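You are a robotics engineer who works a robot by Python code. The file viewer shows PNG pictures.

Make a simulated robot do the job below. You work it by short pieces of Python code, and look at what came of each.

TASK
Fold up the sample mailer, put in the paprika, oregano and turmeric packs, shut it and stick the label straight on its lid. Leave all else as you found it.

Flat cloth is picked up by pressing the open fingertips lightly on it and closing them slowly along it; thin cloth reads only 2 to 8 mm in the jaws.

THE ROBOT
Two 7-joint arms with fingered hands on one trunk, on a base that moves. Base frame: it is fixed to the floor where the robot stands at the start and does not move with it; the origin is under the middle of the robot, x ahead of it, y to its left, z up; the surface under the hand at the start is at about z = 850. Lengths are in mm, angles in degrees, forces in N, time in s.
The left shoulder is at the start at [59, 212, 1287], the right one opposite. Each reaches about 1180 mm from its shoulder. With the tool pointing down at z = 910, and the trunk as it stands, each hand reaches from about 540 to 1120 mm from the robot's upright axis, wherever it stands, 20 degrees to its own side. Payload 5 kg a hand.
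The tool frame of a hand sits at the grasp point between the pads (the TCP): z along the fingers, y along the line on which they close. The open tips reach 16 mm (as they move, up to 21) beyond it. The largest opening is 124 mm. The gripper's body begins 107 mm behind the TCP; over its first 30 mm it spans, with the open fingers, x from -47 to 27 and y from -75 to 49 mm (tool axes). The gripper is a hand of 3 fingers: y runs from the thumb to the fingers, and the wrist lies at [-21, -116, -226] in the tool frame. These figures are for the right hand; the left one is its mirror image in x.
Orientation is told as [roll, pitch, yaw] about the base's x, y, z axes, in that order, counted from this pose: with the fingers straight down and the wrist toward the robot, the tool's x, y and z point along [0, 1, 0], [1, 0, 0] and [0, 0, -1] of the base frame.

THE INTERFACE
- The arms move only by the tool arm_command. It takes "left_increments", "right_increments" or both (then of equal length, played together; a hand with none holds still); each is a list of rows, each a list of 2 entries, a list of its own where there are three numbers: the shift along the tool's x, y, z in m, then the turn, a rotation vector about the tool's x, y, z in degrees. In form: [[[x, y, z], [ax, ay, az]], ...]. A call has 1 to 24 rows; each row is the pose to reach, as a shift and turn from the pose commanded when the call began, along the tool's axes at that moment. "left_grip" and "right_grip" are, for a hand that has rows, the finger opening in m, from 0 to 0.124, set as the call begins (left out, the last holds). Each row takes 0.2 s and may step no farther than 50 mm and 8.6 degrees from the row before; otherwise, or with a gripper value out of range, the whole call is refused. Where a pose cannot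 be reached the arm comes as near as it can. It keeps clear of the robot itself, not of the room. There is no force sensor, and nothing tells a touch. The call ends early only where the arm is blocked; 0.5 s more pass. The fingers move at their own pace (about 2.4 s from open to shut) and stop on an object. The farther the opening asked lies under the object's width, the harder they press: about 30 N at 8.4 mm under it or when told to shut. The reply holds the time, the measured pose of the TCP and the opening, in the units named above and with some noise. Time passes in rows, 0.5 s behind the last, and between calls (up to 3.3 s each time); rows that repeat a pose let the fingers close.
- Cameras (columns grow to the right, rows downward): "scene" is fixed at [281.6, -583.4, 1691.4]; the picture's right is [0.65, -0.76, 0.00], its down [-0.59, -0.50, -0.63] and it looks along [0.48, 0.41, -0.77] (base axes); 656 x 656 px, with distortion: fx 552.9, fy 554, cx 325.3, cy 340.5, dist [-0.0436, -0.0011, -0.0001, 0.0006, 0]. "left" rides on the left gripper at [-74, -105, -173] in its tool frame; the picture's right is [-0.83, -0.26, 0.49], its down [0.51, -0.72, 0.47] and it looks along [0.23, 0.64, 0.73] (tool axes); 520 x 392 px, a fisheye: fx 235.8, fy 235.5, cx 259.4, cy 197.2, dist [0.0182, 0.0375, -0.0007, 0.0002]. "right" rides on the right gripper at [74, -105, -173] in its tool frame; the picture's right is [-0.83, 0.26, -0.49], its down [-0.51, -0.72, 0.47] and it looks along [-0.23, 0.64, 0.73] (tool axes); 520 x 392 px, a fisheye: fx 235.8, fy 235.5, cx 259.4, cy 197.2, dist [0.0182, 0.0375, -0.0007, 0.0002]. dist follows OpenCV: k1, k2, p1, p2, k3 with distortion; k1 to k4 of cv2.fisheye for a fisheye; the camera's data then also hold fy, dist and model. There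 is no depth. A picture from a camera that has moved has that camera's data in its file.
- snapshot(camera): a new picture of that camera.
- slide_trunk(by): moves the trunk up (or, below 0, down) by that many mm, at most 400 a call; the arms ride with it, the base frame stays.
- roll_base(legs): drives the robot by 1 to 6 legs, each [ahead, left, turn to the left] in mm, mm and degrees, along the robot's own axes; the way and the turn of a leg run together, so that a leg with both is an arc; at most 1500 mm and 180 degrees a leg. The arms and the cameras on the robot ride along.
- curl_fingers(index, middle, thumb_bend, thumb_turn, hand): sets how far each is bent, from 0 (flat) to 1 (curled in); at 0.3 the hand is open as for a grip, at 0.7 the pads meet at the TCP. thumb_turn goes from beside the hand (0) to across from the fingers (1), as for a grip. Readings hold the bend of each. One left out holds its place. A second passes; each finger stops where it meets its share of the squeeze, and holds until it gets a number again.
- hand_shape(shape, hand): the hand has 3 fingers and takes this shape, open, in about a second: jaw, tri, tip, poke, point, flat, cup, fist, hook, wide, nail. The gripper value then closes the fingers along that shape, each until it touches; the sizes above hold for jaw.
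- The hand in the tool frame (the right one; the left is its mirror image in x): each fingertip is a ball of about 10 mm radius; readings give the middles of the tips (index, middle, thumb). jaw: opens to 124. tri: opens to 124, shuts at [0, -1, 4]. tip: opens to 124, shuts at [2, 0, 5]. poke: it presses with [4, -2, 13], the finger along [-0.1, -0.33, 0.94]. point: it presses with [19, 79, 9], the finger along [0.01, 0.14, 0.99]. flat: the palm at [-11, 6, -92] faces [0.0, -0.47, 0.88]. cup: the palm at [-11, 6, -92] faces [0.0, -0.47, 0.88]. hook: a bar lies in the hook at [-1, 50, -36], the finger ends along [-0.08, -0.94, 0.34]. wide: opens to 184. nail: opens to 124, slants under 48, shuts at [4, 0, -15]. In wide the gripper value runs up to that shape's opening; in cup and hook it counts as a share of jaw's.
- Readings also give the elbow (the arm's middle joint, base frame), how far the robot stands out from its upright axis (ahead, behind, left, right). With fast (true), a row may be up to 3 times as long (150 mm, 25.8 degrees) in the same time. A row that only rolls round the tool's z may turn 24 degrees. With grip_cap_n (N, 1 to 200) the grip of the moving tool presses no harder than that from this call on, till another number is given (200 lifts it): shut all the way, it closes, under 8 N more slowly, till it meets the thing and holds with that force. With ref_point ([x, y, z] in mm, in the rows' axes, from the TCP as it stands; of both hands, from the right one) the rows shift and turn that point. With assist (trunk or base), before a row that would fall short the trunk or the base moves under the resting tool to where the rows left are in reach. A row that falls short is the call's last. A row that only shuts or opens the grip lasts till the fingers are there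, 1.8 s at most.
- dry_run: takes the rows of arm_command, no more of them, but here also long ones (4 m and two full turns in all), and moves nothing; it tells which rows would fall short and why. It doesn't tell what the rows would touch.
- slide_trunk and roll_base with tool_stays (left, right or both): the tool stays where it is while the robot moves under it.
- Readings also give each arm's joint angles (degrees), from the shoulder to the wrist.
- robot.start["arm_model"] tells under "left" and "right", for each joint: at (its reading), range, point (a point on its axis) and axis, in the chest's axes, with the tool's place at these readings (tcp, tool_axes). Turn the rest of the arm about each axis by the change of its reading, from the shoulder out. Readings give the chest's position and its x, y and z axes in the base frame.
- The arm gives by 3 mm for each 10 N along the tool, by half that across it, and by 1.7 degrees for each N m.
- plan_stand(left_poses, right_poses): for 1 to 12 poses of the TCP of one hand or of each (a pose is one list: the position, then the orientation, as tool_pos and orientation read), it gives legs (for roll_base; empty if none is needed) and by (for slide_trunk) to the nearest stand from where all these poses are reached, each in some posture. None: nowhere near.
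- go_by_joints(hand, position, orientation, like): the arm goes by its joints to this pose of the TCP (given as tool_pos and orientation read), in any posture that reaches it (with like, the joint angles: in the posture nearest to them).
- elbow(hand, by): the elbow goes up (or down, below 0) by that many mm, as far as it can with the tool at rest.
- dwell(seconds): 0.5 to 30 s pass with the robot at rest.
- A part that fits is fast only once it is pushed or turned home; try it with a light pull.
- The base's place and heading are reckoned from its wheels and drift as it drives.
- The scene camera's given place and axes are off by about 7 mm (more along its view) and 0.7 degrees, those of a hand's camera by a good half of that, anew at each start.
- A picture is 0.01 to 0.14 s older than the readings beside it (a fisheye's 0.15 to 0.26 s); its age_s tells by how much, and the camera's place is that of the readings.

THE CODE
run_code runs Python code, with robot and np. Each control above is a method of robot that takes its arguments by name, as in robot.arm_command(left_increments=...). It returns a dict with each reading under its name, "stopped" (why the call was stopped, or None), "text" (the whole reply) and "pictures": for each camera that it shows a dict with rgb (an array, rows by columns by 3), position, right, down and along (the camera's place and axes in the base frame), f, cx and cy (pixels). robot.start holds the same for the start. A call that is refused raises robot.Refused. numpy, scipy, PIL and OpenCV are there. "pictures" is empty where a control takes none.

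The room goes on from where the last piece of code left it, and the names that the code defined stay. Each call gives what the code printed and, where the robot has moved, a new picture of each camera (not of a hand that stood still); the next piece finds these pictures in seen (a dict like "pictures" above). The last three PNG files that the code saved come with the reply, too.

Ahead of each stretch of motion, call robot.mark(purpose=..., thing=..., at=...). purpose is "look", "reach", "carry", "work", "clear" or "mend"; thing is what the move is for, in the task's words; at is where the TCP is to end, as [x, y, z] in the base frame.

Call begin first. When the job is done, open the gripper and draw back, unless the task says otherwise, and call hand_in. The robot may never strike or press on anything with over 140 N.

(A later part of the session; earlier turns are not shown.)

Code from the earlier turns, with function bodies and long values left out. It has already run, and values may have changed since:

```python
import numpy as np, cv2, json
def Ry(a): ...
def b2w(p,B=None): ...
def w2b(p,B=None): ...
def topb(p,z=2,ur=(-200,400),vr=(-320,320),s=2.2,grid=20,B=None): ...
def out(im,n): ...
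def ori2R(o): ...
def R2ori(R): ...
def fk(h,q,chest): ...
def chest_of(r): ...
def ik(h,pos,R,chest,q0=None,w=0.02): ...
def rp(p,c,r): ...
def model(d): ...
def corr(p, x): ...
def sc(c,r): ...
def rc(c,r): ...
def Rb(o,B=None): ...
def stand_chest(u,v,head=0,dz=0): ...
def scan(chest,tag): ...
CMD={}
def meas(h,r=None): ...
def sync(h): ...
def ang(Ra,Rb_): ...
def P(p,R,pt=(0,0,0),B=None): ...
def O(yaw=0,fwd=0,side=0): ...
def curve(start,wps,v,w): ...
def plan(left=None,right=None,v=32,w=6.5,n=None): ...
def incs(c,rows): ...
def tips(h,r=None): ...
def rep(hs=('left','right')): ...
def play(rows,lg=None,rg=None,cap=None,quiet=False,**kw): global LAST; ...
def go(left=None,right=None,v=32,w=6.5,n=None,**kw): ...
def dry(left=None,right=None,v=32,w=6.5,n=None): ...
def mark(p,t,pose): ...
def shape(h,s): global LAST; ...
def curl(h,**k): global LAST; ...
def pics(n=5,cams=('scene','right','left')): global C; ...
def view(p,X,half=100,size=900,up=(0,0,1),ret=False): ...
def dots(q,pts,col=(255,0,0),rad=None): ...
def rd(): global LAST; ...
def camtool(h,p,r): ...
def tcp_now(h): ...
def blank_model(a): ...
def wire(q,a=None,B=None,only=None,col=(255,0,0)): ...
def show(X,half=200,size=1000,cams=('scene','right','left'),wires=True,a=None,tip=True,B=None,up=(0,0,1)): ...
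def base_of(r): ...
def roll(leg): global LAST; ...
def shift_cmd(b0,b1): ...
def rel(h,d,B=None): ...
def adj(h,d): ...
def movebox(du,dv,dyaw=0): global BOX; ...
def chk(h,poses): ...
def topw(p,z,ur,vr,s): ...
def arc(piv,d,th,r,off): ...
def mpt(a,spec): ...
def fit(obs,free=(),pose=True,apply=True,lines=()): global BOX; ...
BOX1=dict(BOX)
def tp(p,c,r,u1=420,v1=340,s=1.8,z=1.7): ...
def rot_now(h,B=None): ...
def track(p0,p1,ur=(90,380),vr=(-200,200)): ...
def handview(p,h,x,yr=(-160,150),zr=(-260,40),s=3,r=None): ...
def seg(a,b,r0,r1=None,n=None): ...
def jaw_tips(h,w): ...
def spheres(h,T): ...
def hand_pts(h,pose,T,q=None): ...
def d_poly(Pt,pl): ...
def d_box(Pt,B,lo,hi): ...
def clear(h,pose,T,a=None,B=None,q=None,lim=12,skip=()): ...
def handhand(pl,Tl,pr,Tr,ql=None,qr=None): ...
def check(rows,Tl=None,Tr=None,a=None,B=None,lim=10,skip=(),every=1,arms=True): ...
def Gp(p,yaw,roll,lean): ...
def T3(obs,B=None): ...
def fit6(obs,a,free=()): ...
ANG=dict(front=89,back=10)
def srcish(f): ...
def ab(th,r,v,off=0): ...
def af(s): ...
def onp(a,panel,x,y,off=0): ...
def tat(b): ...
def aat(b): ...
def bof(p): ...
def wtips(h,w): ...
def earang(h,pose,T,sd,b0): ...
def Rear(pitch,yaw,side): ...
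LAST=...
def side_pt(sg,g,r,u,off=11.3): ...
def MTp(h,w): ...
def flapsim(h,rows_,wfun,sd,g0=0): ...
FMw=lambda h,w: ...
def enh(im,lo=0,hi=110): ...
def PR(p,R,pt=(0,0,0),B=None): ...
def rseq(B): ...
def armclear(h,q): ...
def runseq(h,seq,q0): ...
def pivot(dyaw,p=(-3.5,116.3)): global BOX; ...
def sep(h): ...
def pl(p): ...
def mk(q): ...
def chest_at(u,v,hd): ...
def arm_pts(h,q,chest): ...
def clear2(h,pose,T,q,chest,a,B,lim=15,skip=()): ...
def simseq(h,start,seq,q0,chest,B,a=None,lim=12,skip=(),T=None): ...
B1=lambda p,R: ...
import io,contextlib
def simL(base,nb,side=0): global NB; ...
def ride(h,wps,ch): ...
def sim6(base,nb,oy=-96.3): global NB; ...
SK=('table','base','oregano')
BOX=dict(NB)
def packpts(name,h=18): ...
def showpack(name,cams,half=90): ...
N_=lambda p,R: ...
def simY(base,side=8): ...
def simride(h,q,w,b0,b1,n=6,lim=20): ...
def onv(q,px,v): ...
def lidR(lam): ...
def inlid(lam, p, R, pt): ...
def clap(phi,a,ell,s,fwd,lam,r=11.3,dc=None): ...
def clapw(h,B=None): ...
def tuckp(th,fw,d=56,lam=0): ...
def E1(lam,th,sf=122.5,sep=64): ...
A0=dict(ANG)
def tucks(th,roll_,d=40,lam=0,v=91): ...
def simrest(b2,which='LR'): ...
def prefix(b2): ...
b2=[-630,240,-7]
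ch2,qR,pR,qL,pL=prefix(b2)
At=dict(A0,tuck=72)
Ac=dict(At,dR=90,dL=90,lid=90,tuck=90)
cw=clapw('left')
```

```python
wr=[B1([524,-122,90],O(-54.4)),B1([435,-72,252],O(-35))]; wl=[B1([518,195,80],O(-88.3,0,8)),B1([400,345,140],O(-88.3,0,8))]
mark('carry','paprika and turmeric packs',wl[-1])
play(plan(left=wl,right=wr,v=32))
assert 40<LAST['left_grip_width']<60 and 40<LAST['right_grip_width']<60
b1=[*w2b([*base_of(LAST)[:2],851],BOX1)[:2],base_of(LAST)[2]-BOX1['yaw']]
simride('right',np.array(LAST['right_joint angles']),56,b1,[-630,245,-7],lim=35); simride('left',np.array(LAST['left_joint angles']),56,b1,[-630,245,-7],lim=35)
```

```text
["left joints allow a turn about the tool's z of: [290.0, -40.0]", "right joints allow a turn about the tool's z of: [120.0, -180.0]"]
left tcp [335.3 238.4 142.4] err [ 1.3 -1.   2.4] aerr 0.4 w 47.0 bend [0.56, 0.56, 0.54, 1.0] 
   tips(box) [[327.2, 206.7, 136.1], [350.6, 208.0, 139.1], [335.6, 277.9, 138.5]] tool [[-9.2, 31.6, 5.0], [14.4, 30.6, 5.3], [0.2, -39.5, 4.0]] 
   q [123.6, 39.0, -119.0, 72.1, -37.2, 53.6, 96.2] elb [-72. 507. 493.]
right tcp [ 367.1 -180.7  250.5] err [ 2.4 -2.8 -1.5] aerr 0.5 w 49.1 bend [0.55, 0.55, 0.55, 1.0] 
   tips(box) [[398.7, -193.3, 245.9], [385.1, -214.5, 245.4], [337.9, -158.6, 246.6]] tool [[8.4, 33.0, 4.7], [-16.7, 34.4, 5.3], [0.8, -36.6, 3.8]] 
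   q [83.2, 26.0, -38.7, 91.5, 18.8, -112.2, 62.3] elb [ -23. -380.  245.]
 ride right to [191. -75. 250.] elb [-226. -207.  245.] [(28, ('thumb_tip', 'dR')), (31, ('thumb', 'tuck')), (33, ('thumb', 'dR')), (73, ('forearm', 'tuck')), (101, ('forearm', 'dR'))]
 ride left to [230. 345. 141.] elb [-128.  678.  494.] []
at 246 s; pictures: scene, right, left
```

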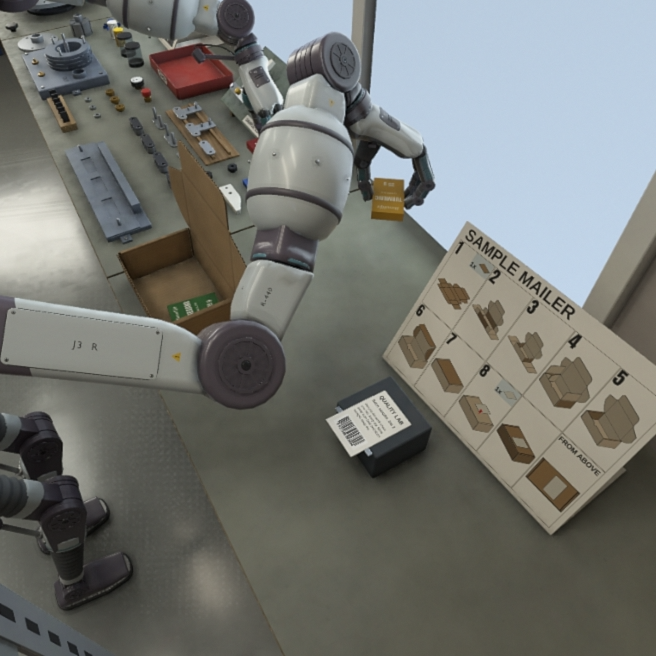

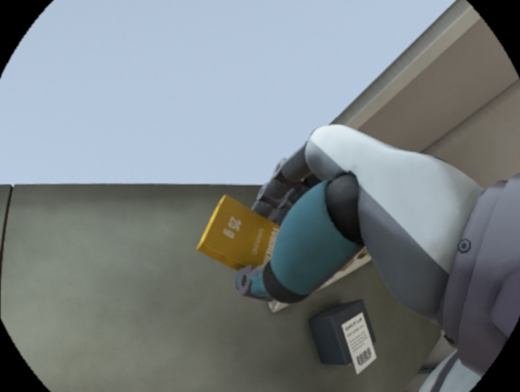

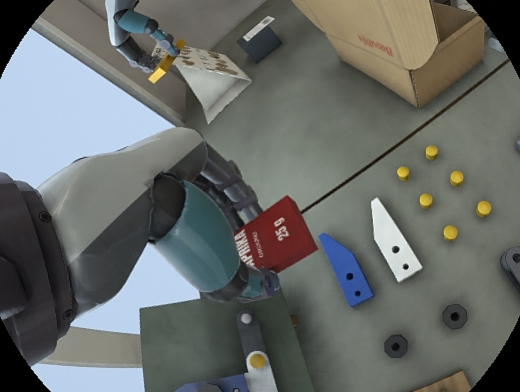

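```python
robot.mark(purpose='carry',thing='paprika and turmeric packs',at=b2w([230,345,141],BOX1).round().tolist())
roll([-206,142,-10])
bB=base_of(LAST); print(w2b([*bB[:2],851],BOX1),bB[2]-BOX1['yaw'])
for h in CMD: sync(h)
rep(); pics(4)
ANG.update(A0)
show([20,0,90],half={'scene':220,'right':230,'left':230})
```

```text
['clock: 248.1', 'trunk travel left (down, up): [-478.0, 86.0]', 'robot x, y, heading: [83.7, 515.8, -26.6]', 'stands out: [919.0, 260.0, 580.0, 496.0]', 'chest position: [121.2, 496.5, 1295.8]', 'chest axes: [[0.8243, -0.4152, -0.3849], [0.4499, 0.8931, 0.0001], [0.3437, -0.1732, 0.923]]']
[-626.91235543  248.47040799    0.        ] -6.936965094239099
left tcp [169.5 240.1 142.8] err [0. 0. 0.] aerr 0.0 w 46.8 bend [0.57, 0.57, 0.53, 1.0] 
   tips(box) [[156.2, 212.2, 135.9], [179.2, 207.5, 139.4], [176.8, 279.0, 139.0]] tool [[-9.4, 29.8, 5.6], [14.4, 30.6, 5.3], [0.2, -39.5, 4.0]] 
   q [123.6, 38.8, -119.0, 71.7, -37.1, 53.9, 96.2] elb [-180.  573.  493.]
right tcp [ 123.3 -179.3  249.3] err [0. 0. 0.] aerr 0.0 w 49.1 bend [0.55, 0.55, 0.55, 1.0] 
   tips(box) [[152.2, -197.3, 244.5], [135.0, -215.7, 244.1], [98.5, -152.3, 245.5]] tool [[8.4, 33.0, 4.7], [-16.7, 34.4, 5.3], [0.8, -36.6, 3.8]] 
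   q [83.2, 26.0, -38.7, 91.4, 18.8, -112.3, 62.4] elb [-296. -305.  243.]
at 248 s; pictures: scene, right, left, a.png, b.png, c.png
```

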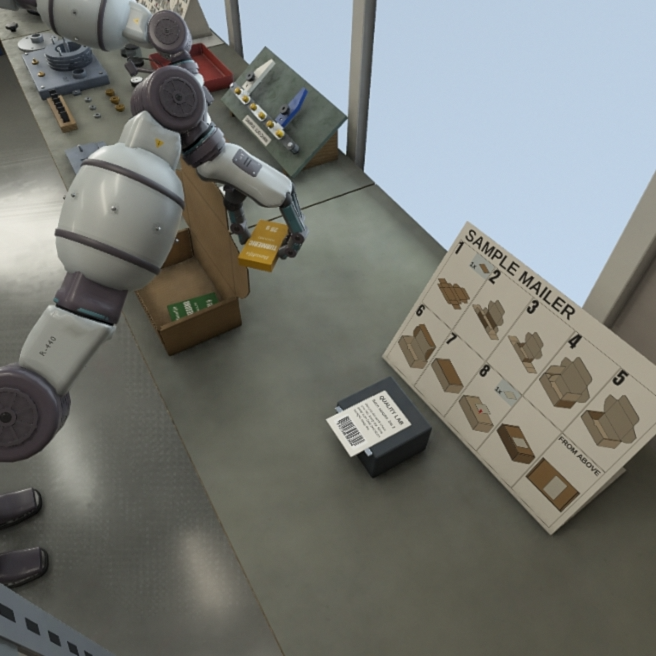

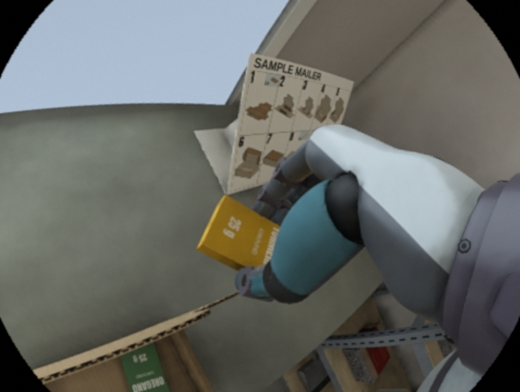

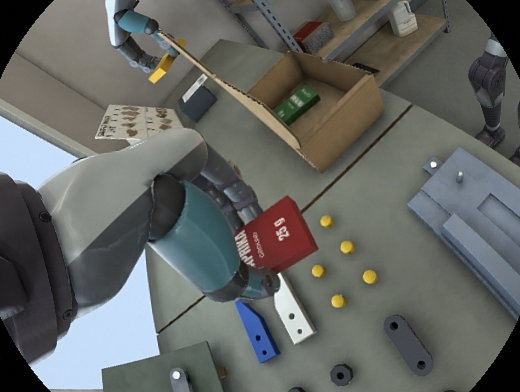

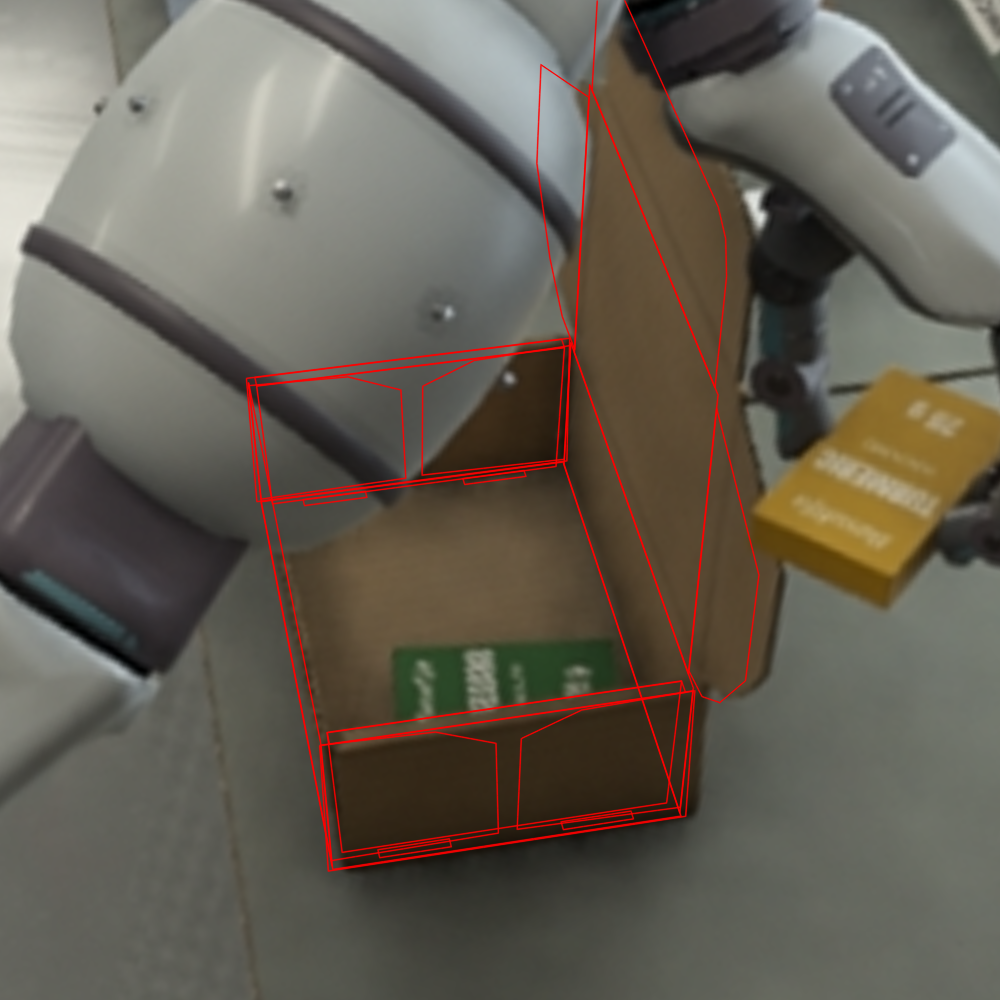

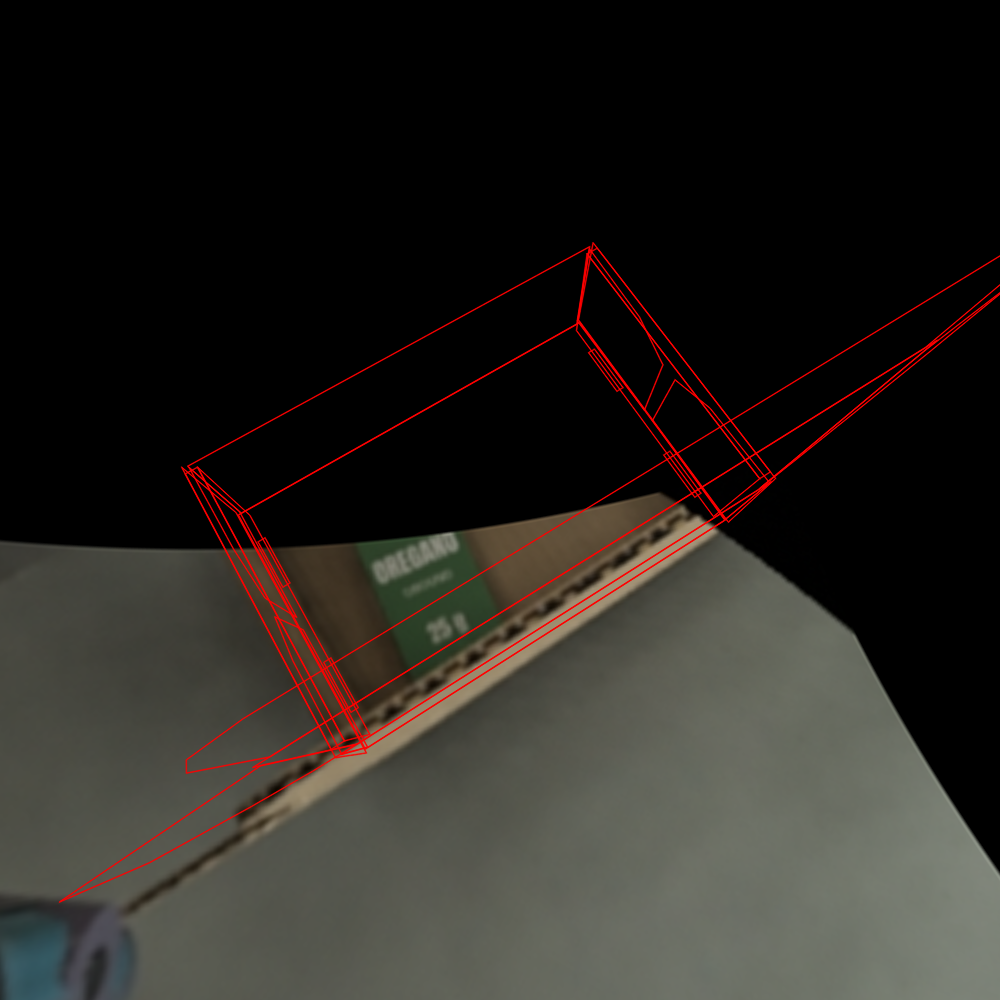

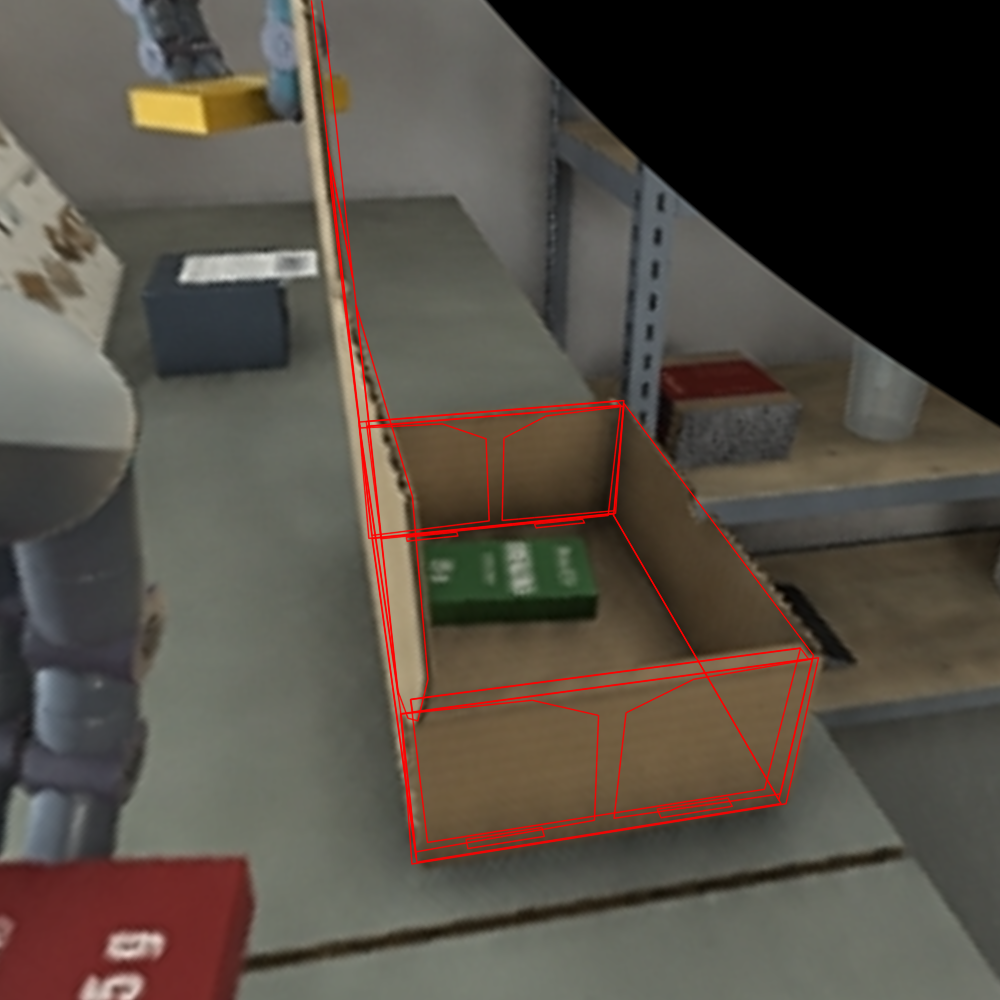

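```python
wl=[N_([50,262,145],O(-93,0,8)),N_([-12,160,135],O(-90,0,8)),N_([-2,43,90],O(-90,0,8)),N_([-2,43,21.3],O(-90,0,8))+(20,)]
wr=[N_([60,-205,245],O(-25)),N_([-15,-175,190],O(-5))]
simseq('left',CMD['left'],[('place',wl,56)],LAST['left_joint angles'],chest_of(LAST),BOX,skip=SK,lim=15)
simseq('right',CMD['right'],[('wait',wr,56)],LAST['right_joint angles'],chest_of(LAST),BOX,skip=SK,lim=20)
rows=plan(left=wl,right=wr,v=32)
print(min(handhand(a,jaw_tips('left',56),b,jaw_tips('right',56)) for a,b in zip(rows['left'],rows['right'])))
mark('carry','paprika pack',wl[-1])
play(rows)
pics(2); show([0,0,30],half={'scene':170,'right':150,'left':170})
```

```text
place ik 0 [129, 24, -138, 99, -55, 12, 138] elb [-86, 566, 536] [((42, np.float64(1.0)), 'forearm', 'dL')]
wait ik 0 [65, 43, -30, 117, 41, -94, 38] elb [-368, -314, 191] []
(162, 'middle', 'index_tip')
["left joints allow a turn about the tool's z of: [340.0, 0.0]", "right joints allow a turn about the tool's z of: [120.0, -210.0]"]
left tcp [-2.8 43.8 21.5] err [-0.8  0.8  0.2] aerr 0.2 w 46.7 bend [0.57, 0.56, 0.53, 1.0] 
   tips(box) [[-11.4, 14.0, 14.7], [12.1, 13.1, 18.2], [-2.0, 83.3, 17.6]] tool [[-9.4, 29.8, 5.6], [14.4, 30.6, 5.3], [0.2, -39.5, 4.0]] 
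   q [125.6, 26.6, -132.6, 98.8, -65.5, 15.7, 145.4] elb [-150.  487.  512.]
right tcp [ -17.3 -174.8  189.7] err [-2.3  0.2 -0.3] aerr 0.3 w 49.1 bend [0.55, 0.55, 0.55, 1.0] 
   tips(box) [[16.3, -169.3, 184.9], [15.5, -194.5, 184.3], [-53.7, -170.7, 186.0]] tool [[8.4, 33.0, 4.7], [-16.7, 34.4, 5.3], [0.8, -36.6, 3.8]] 
   q [64.9, 42.9, -29.9, 116.7, 40.9, -94.8, 37.5] elb [-440. -412.  188.]
at 252 s; pictures: scene, right, left, a.png, b.png, c.png
```

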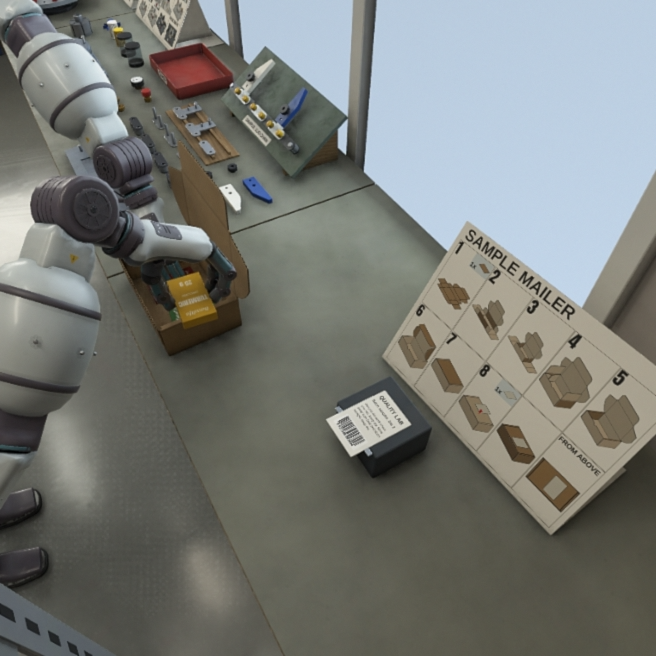

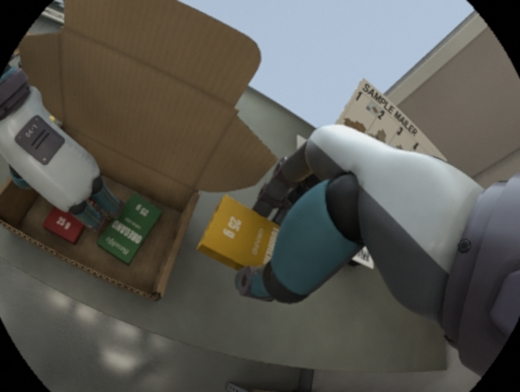

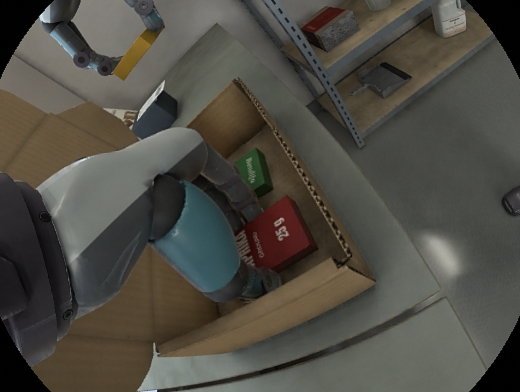

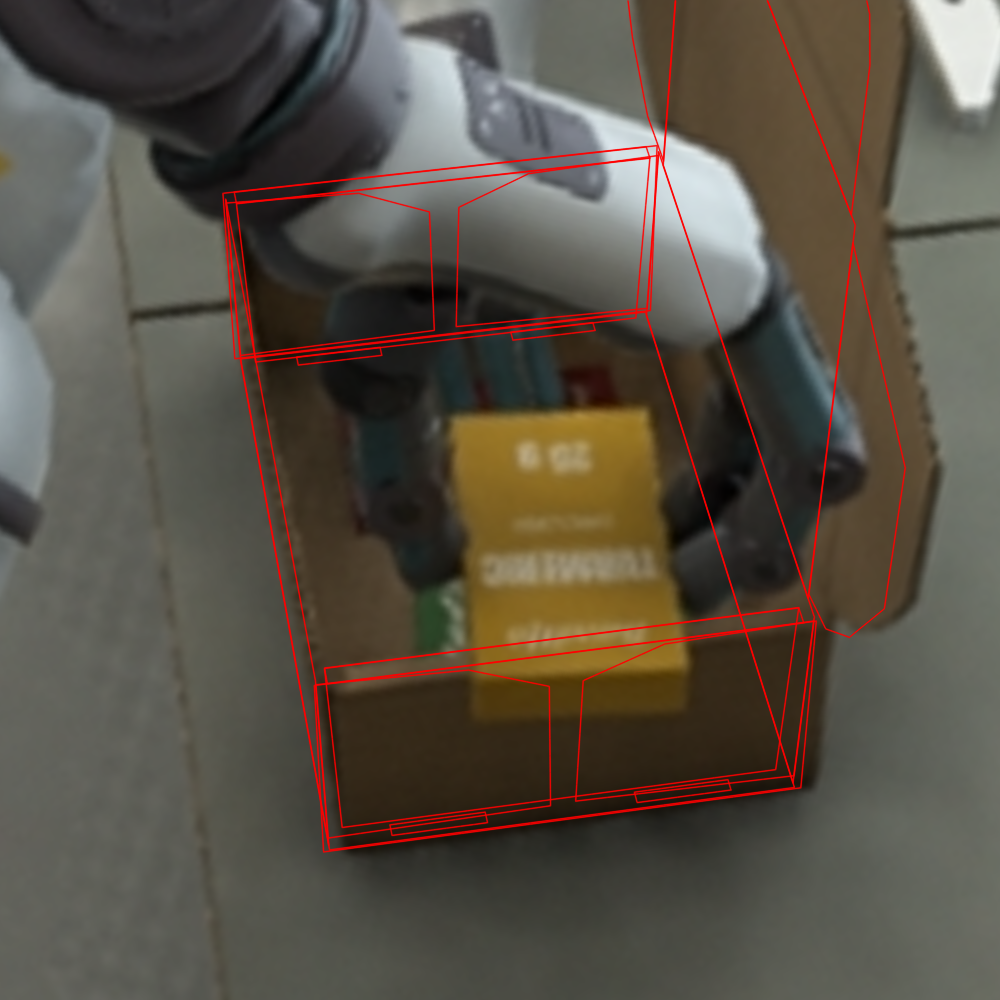

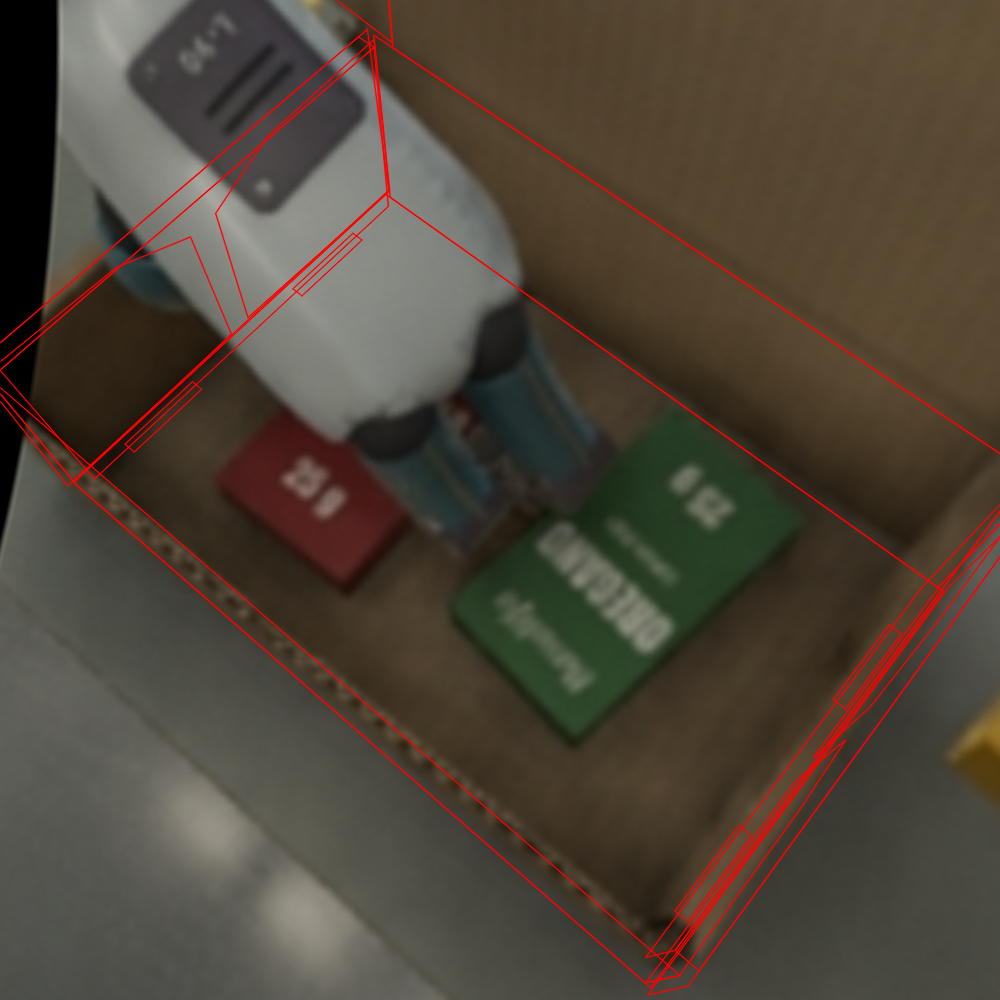

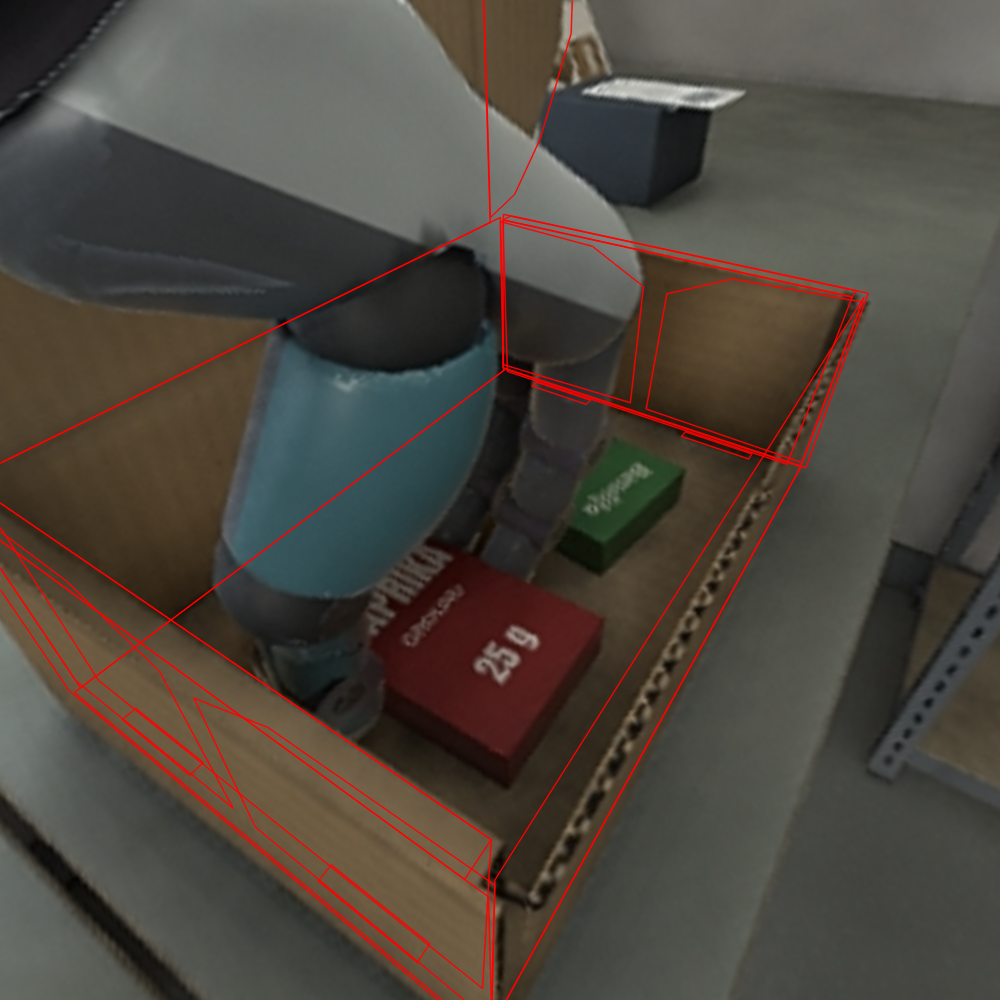

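```python
mark('clear','paprika pack',N_([-4,48,105],O(-90,0,8)))
play({'left':[CMD['left']]},lg=66,quiet=True)
wl=[N_([-4,46,100],O(-90,2,8)),N_([-10,95,112],O(-88,8,6)),N_([-12,116,96],O(-90,10,5)),N_([-12,116.5,62],O(-90,10,5))+(20,)]
wr=[N_([-18,-130,165],O(0)),N_([-6,-25,125],O(0)),N_([-2,-3,95],O(0)),N_([-2,-3,36.3],O(0))+(20,)]
rl=plan(left=wl,v=30)['left']; rr=plan(right=wr,v=30)['right']
rr=[CMD['right']]*2+rr; n=max(len(rl),len(rr)); rl+= [rl[-1]]*(n-len(rl)); rr+=[rr[-1]]*(n-len(rr))
hh=[handhand(a,jaw_tips('left',66),b,jaw_tips('right',56)) for a,b in zip(rl,rr)]; print(hh)
simseq('left',CMD['left'],[('pinch',wl,66)],LAST['left_joint angles'],chest_of(LAST),BOX,skip=SK,lim=10)
simseq('right',CMD['right'],[('place',wr,56)],LAST['right_joint angles'],chest_of(LAST),BOX,skip=SK,lim=12)
# clearance of the carried pack to the walls and the left hand
for a,b in zip(rl,rr):
    pk=np.array([[x,y,15.9] for x in (-49,49) for y in (-28,28)])@b[1].T+b[0]
    D=np.vstack(list(hand_pts('left',a,jaw_tips('left',66)).values()))
    print(w2b(pk)[:,1].min().round(),w2b(pk)[:,1].max().round(),w2b(pk)[0,2].round(),(np.linalg.norm(D[:,None,:3]-pk[None],axis=2)-D[:,3:]).min().round(),end=' | ')
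```

```text
["left joints allow a turn about the tool's z of: [340.0, 0.0]"]
[(152, 'middle', 'index_tip'), (143, 'middle', 'index_tip'), (119, 'middle', 'index_tip'), (130, 'middle', 'index_tip'), (134, 'middle', 'index_tip'), (106, 'middle', 'index_tip'), (79, 'middle', 'index_tip'), (55, 'middle', 'index_tip'), (46, 'index', 'thumb'), (45, 'index', 'thumb'), (40, 'index', 'thumb'), (35, 'middle', 'palm')]
pinch ik 0 [118, 45, -118, 103, -55, 24, 125] elb [-145, 719, 451] []
place ik 0 [60, 29, -45, 112, 23, -87, 43] elb [-344, -216, 109] [((8, np.float64(1.0)), 'middle', 'back'), ((9, np.float64(0.83)), 'middle', 'lid'), ((11, np.float64(0.92)), 'index', 'lid'), ((11, np.float64(1.0)), 'index', 'back')]
-226.0 -124.0 174.0 119.0 | -226.0 -124.0 174.0 110.0 | -205.0 -104.0 162.0 86.0 | -179.0 -81.0 149.0 100.0 | -151.0 -53.0 139.0 103.0 | -119.0 -21.0 129.0 73.0 | -89.0 9.0 118.0 46.0 | -64.0 34.0 100.0 20.0 | -52.0 46.0 74.0 10.0 | -52.0 46.0 53.0 21.0 | -52.0 46.0 35.0 31.0 | -52.0 46.0 20.0 42.0 |
at 253 s; pictures: scene, left
```

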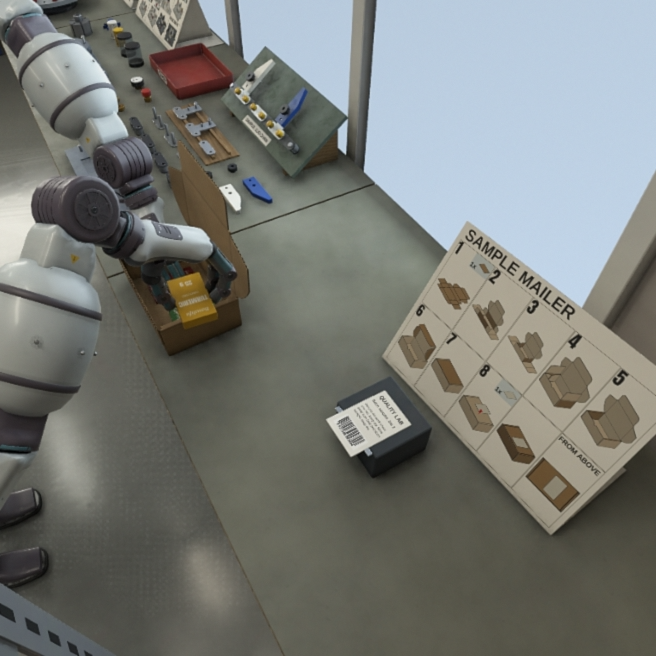

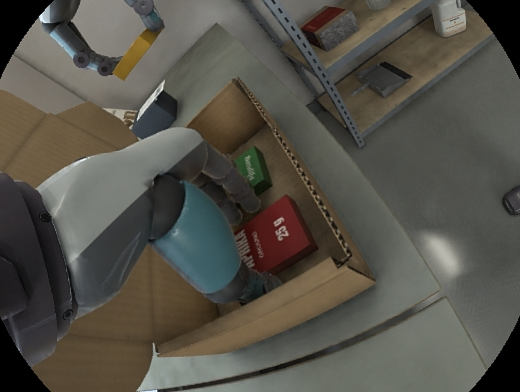

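```python
wr=[N_([-18,-130,165],O(0)),N_([-6,-30,125],O(0)),N_([-2,-8,95],O(0)),N_([-2,-8,36.3],O(0))+(20,)]
rl=plan(left=wl,n=10)['left']; rr=plan(right=wr,n=12)['right']; rl+=[rl[-1]]*2
print(min(handhand(a,jaw_tips('left',66),b,jaw_tips('right',56)) for a,b in zip(rl,rr)))
mark('carry','turmeric pack',wr[-1])
play({'left':rl,'right':rr})
pics(3)
show([60,0,200],half={'scene':220,'right':200,'left':200})
```

```text
(39, 'middle', 'palm')
["left joints allow a turn about the tool's z of: [200.0, -20.0]", "right joints allow a turn about the tool's z of: [50.0, -220.0]"]
left tcp [-12.1 116.6  61.1] err [-0.1  0.1 -0.9] aerr 0.2 w 67.5 bend [0.49, 0.49, 0.48, 1.0] 
   tips(box) [[-20.9, 74.0, 63.1], [4.3, 73.5, 65.7], [-10.3, 160.5, 50.3]] tool [[-8.5, 42.5, 4.7], [16.9, 43.0, 4.4], [0.7, -45.1, 3.1]] 
   q [116.9, 45.2, -117.4, 103.0, -55.5, 24.8, 124.8] elb [-207.  618.  447.]
right tcp [-2.1 -8.7 36.8] err [-0.1 -0.7  0.5] aerr 0.2 w 49.1 bend [0.55, 0.55, 0.55, 1.0] 
   tips(box) [[30.9, -0.2, 32.2], [32.3, -25.3, 31.5], [-38.7, -8.0, 32.9]] tool [[8.4, 33.0, 4.7], [-16.7, 34.4, 5.3], [0.8, -36.6, 3.8]] 
   q [59.0, 30.0, -44.9, 112.2, 23.7, -86.3, 42.8] elb [-422. -321.  110.]
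at 256 s; pictures: scene, right, left, a.png, b.png, c.png
```

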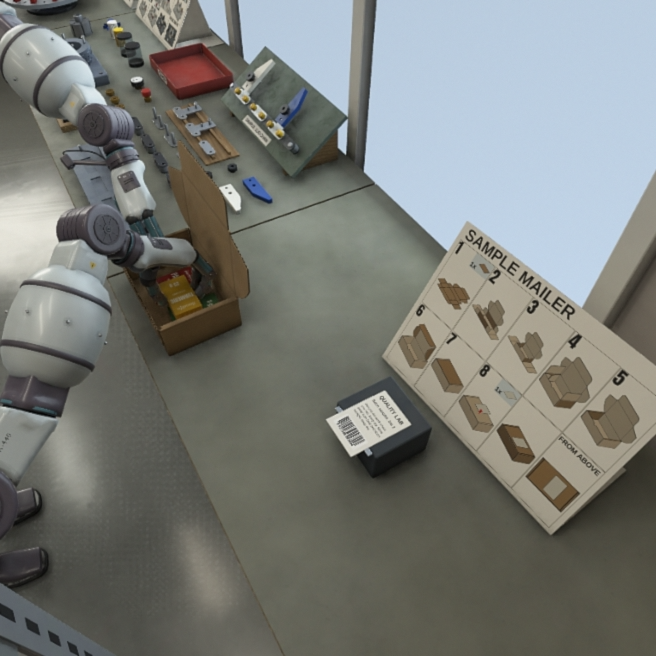

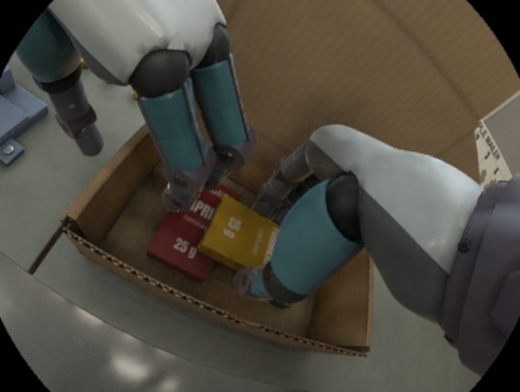

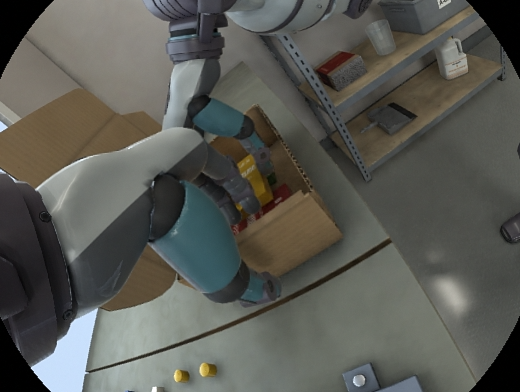

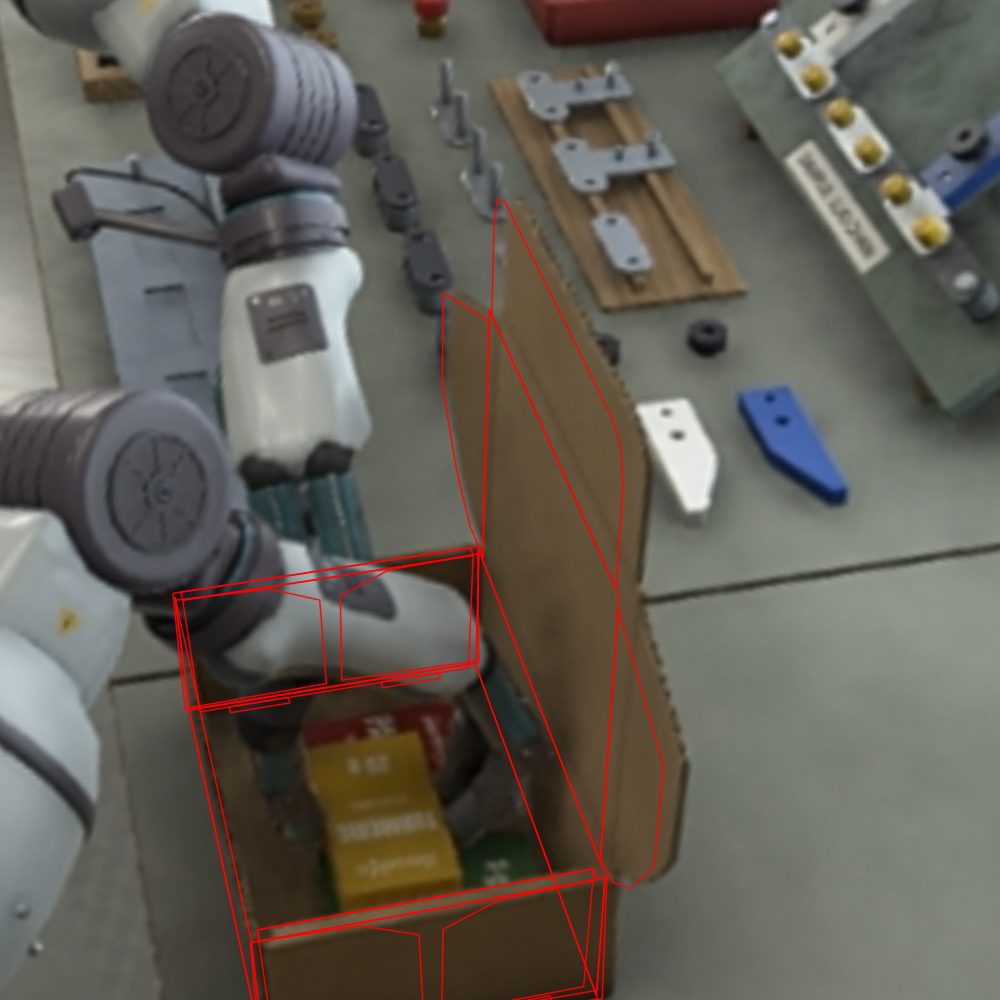

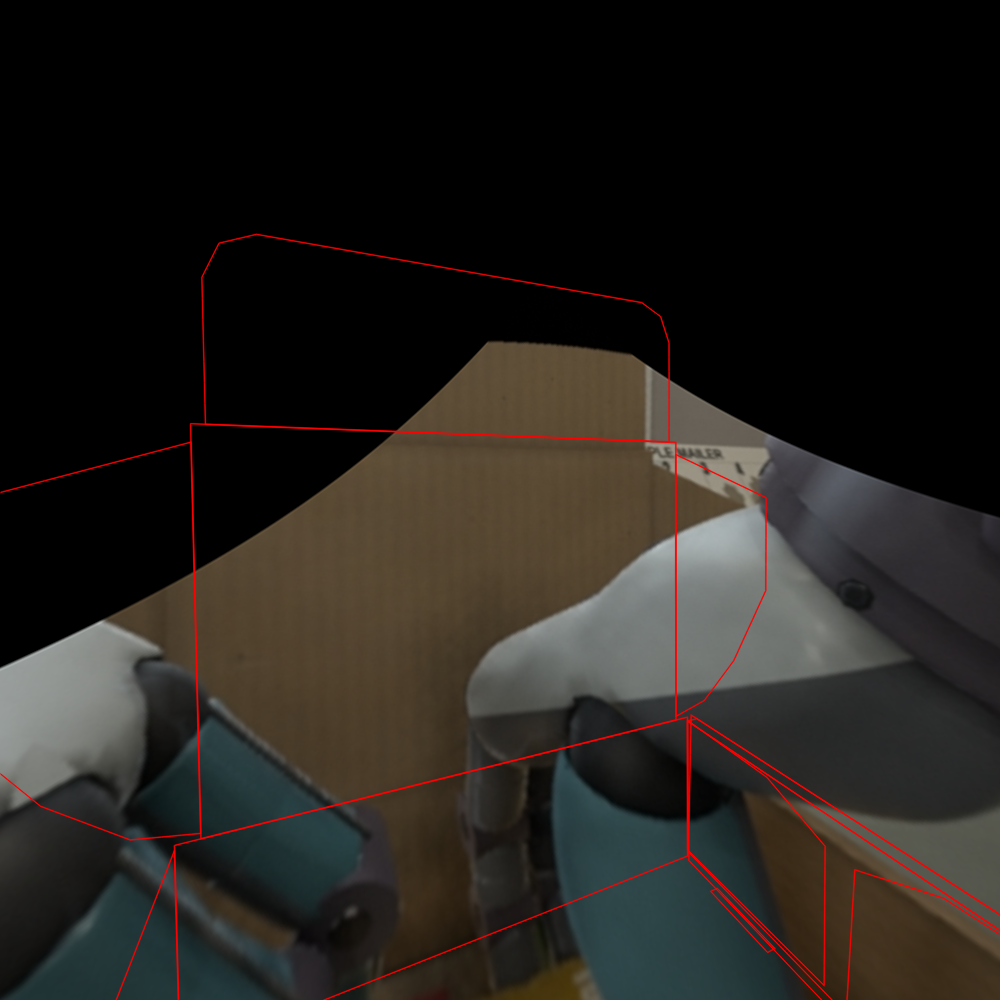

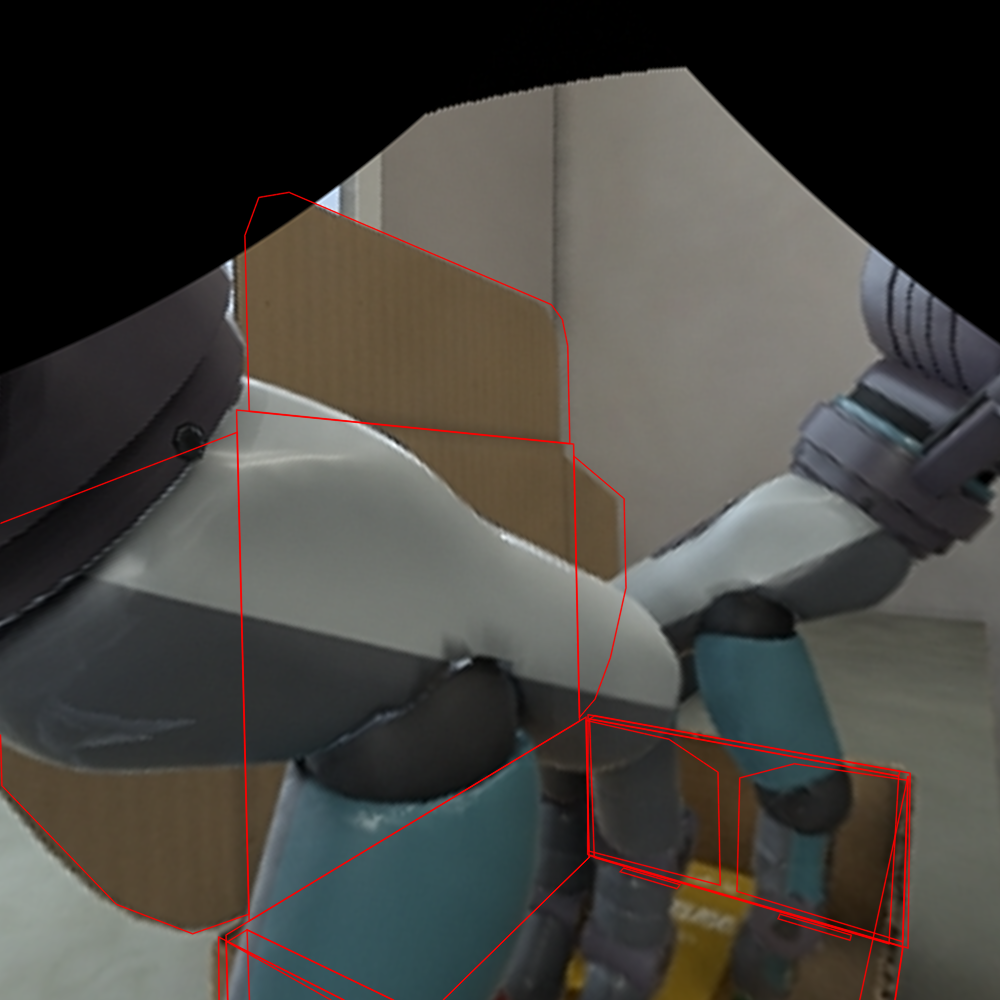

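```python
ANG.update(lid=-2)
t0=tuckp(0,8,lam=-3.4)
wr=[N_([-3,-8,110],O(0)),N_([5,-3,255],O(0,6)),N_([28,0,316],O(0,8)),N_([76,0,320],O(0,8)),(t0[0]+np.array([0,0,14.]),t0[1]),t0+(18,)]
simseq('right',CMD['right'],[('up',wr,64)],LAST['right_joint angles'],chest_of(LAST),BOX,skip=SK,lim=8)
mark('clear','turmeric pack',wr[0])
play({'left':[CMD['left']],'right':[CMD['right']]},lg=0,rg=62,cap=10)
mark('reach','sample mailer (tuck flap)',t0)
rows=plan(right=wr,v=36); rr=rows['right']
play({'right':rr[:3]},quiet=True) if False else None
play(rows)
pics(3)
show([70,0,240],half={'scene':160,'right':130,'left':160})
```

```text
up ik 0 [82, 22, -40, 104, 33, -100, 38] elb [-213, -178, 231] [((8, np.float64(0.07)), 'middle', 'lid')]
["left joints allow a turn about the tool's z of: [200.0, -20.0]", "right joints allow a turn about the tool's z of: [50.0, -220.0]"]
left tcp [-11.2 117.3  60.4] err [ 0.8  0.8 -1.6] aerr 0.1 w 2.2 bend [0.69, 0.7, 0.67, 1.0] 
   tips(box) [[-20.0, 107.2, 54.4], [4.6, 106.7, 58.8], [-11.2, 132.4, 53.8]] tool [[-9.3, 9.0, 6.9], [15.6, 9.9, 4.7], [-0.6, -16.1, 3.8]] 
   q [116.9, 45.2, -117.4, 103.1, -55.5, 24.8, 124.8] elb [-207.  618.  447.]
right tcp [-2.8 -7.6 35.2] err [-0.8  0.4 -1.1] aerr 0.2 w 61.7 bend [0.5, 0.5, 0.5, 1.0] 
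   tips(box) [[37.9, 1.3, 30.2], [38.7, -23.4, 30.6], [-44.7, -8.1, 30.9]] tool [[8.7, 40.7, 5.1], [-16.0, 41.5, 4.6], [-0.4, -41.9, 4.2]] 
   q [59.0, 30.0, -44.9, 112.2, 23.7, -86.3, 42.8] elb [-422. -321.  110.]
["right joints allow a turn about the tool's z of: [130.0, -210.0]"]
right tcp [ 89.6   1.1 288.7] err [1.8 1.1 1.8] aerr 0.3 w 61.7 bend [0.5, 0.5, 0.5, 1.0] 
   tips(box) [[130.6, 9.9, 287.1], [131.4, -14.8, 287.5], [48.2, 0.7, 281.0]] tool [[8.7, 40.7, 5.1], [-16.0, 41.5, 4.6], [-0.4, -41.9, 4.2]] 
   q [82.1, 22.0, -39.6, 104.0, 32.8, -99.4, 38.0] elb [-285. -275.  233.]
at 261 s; pictures: scene, right, left, a.png, b.png, c.png
```

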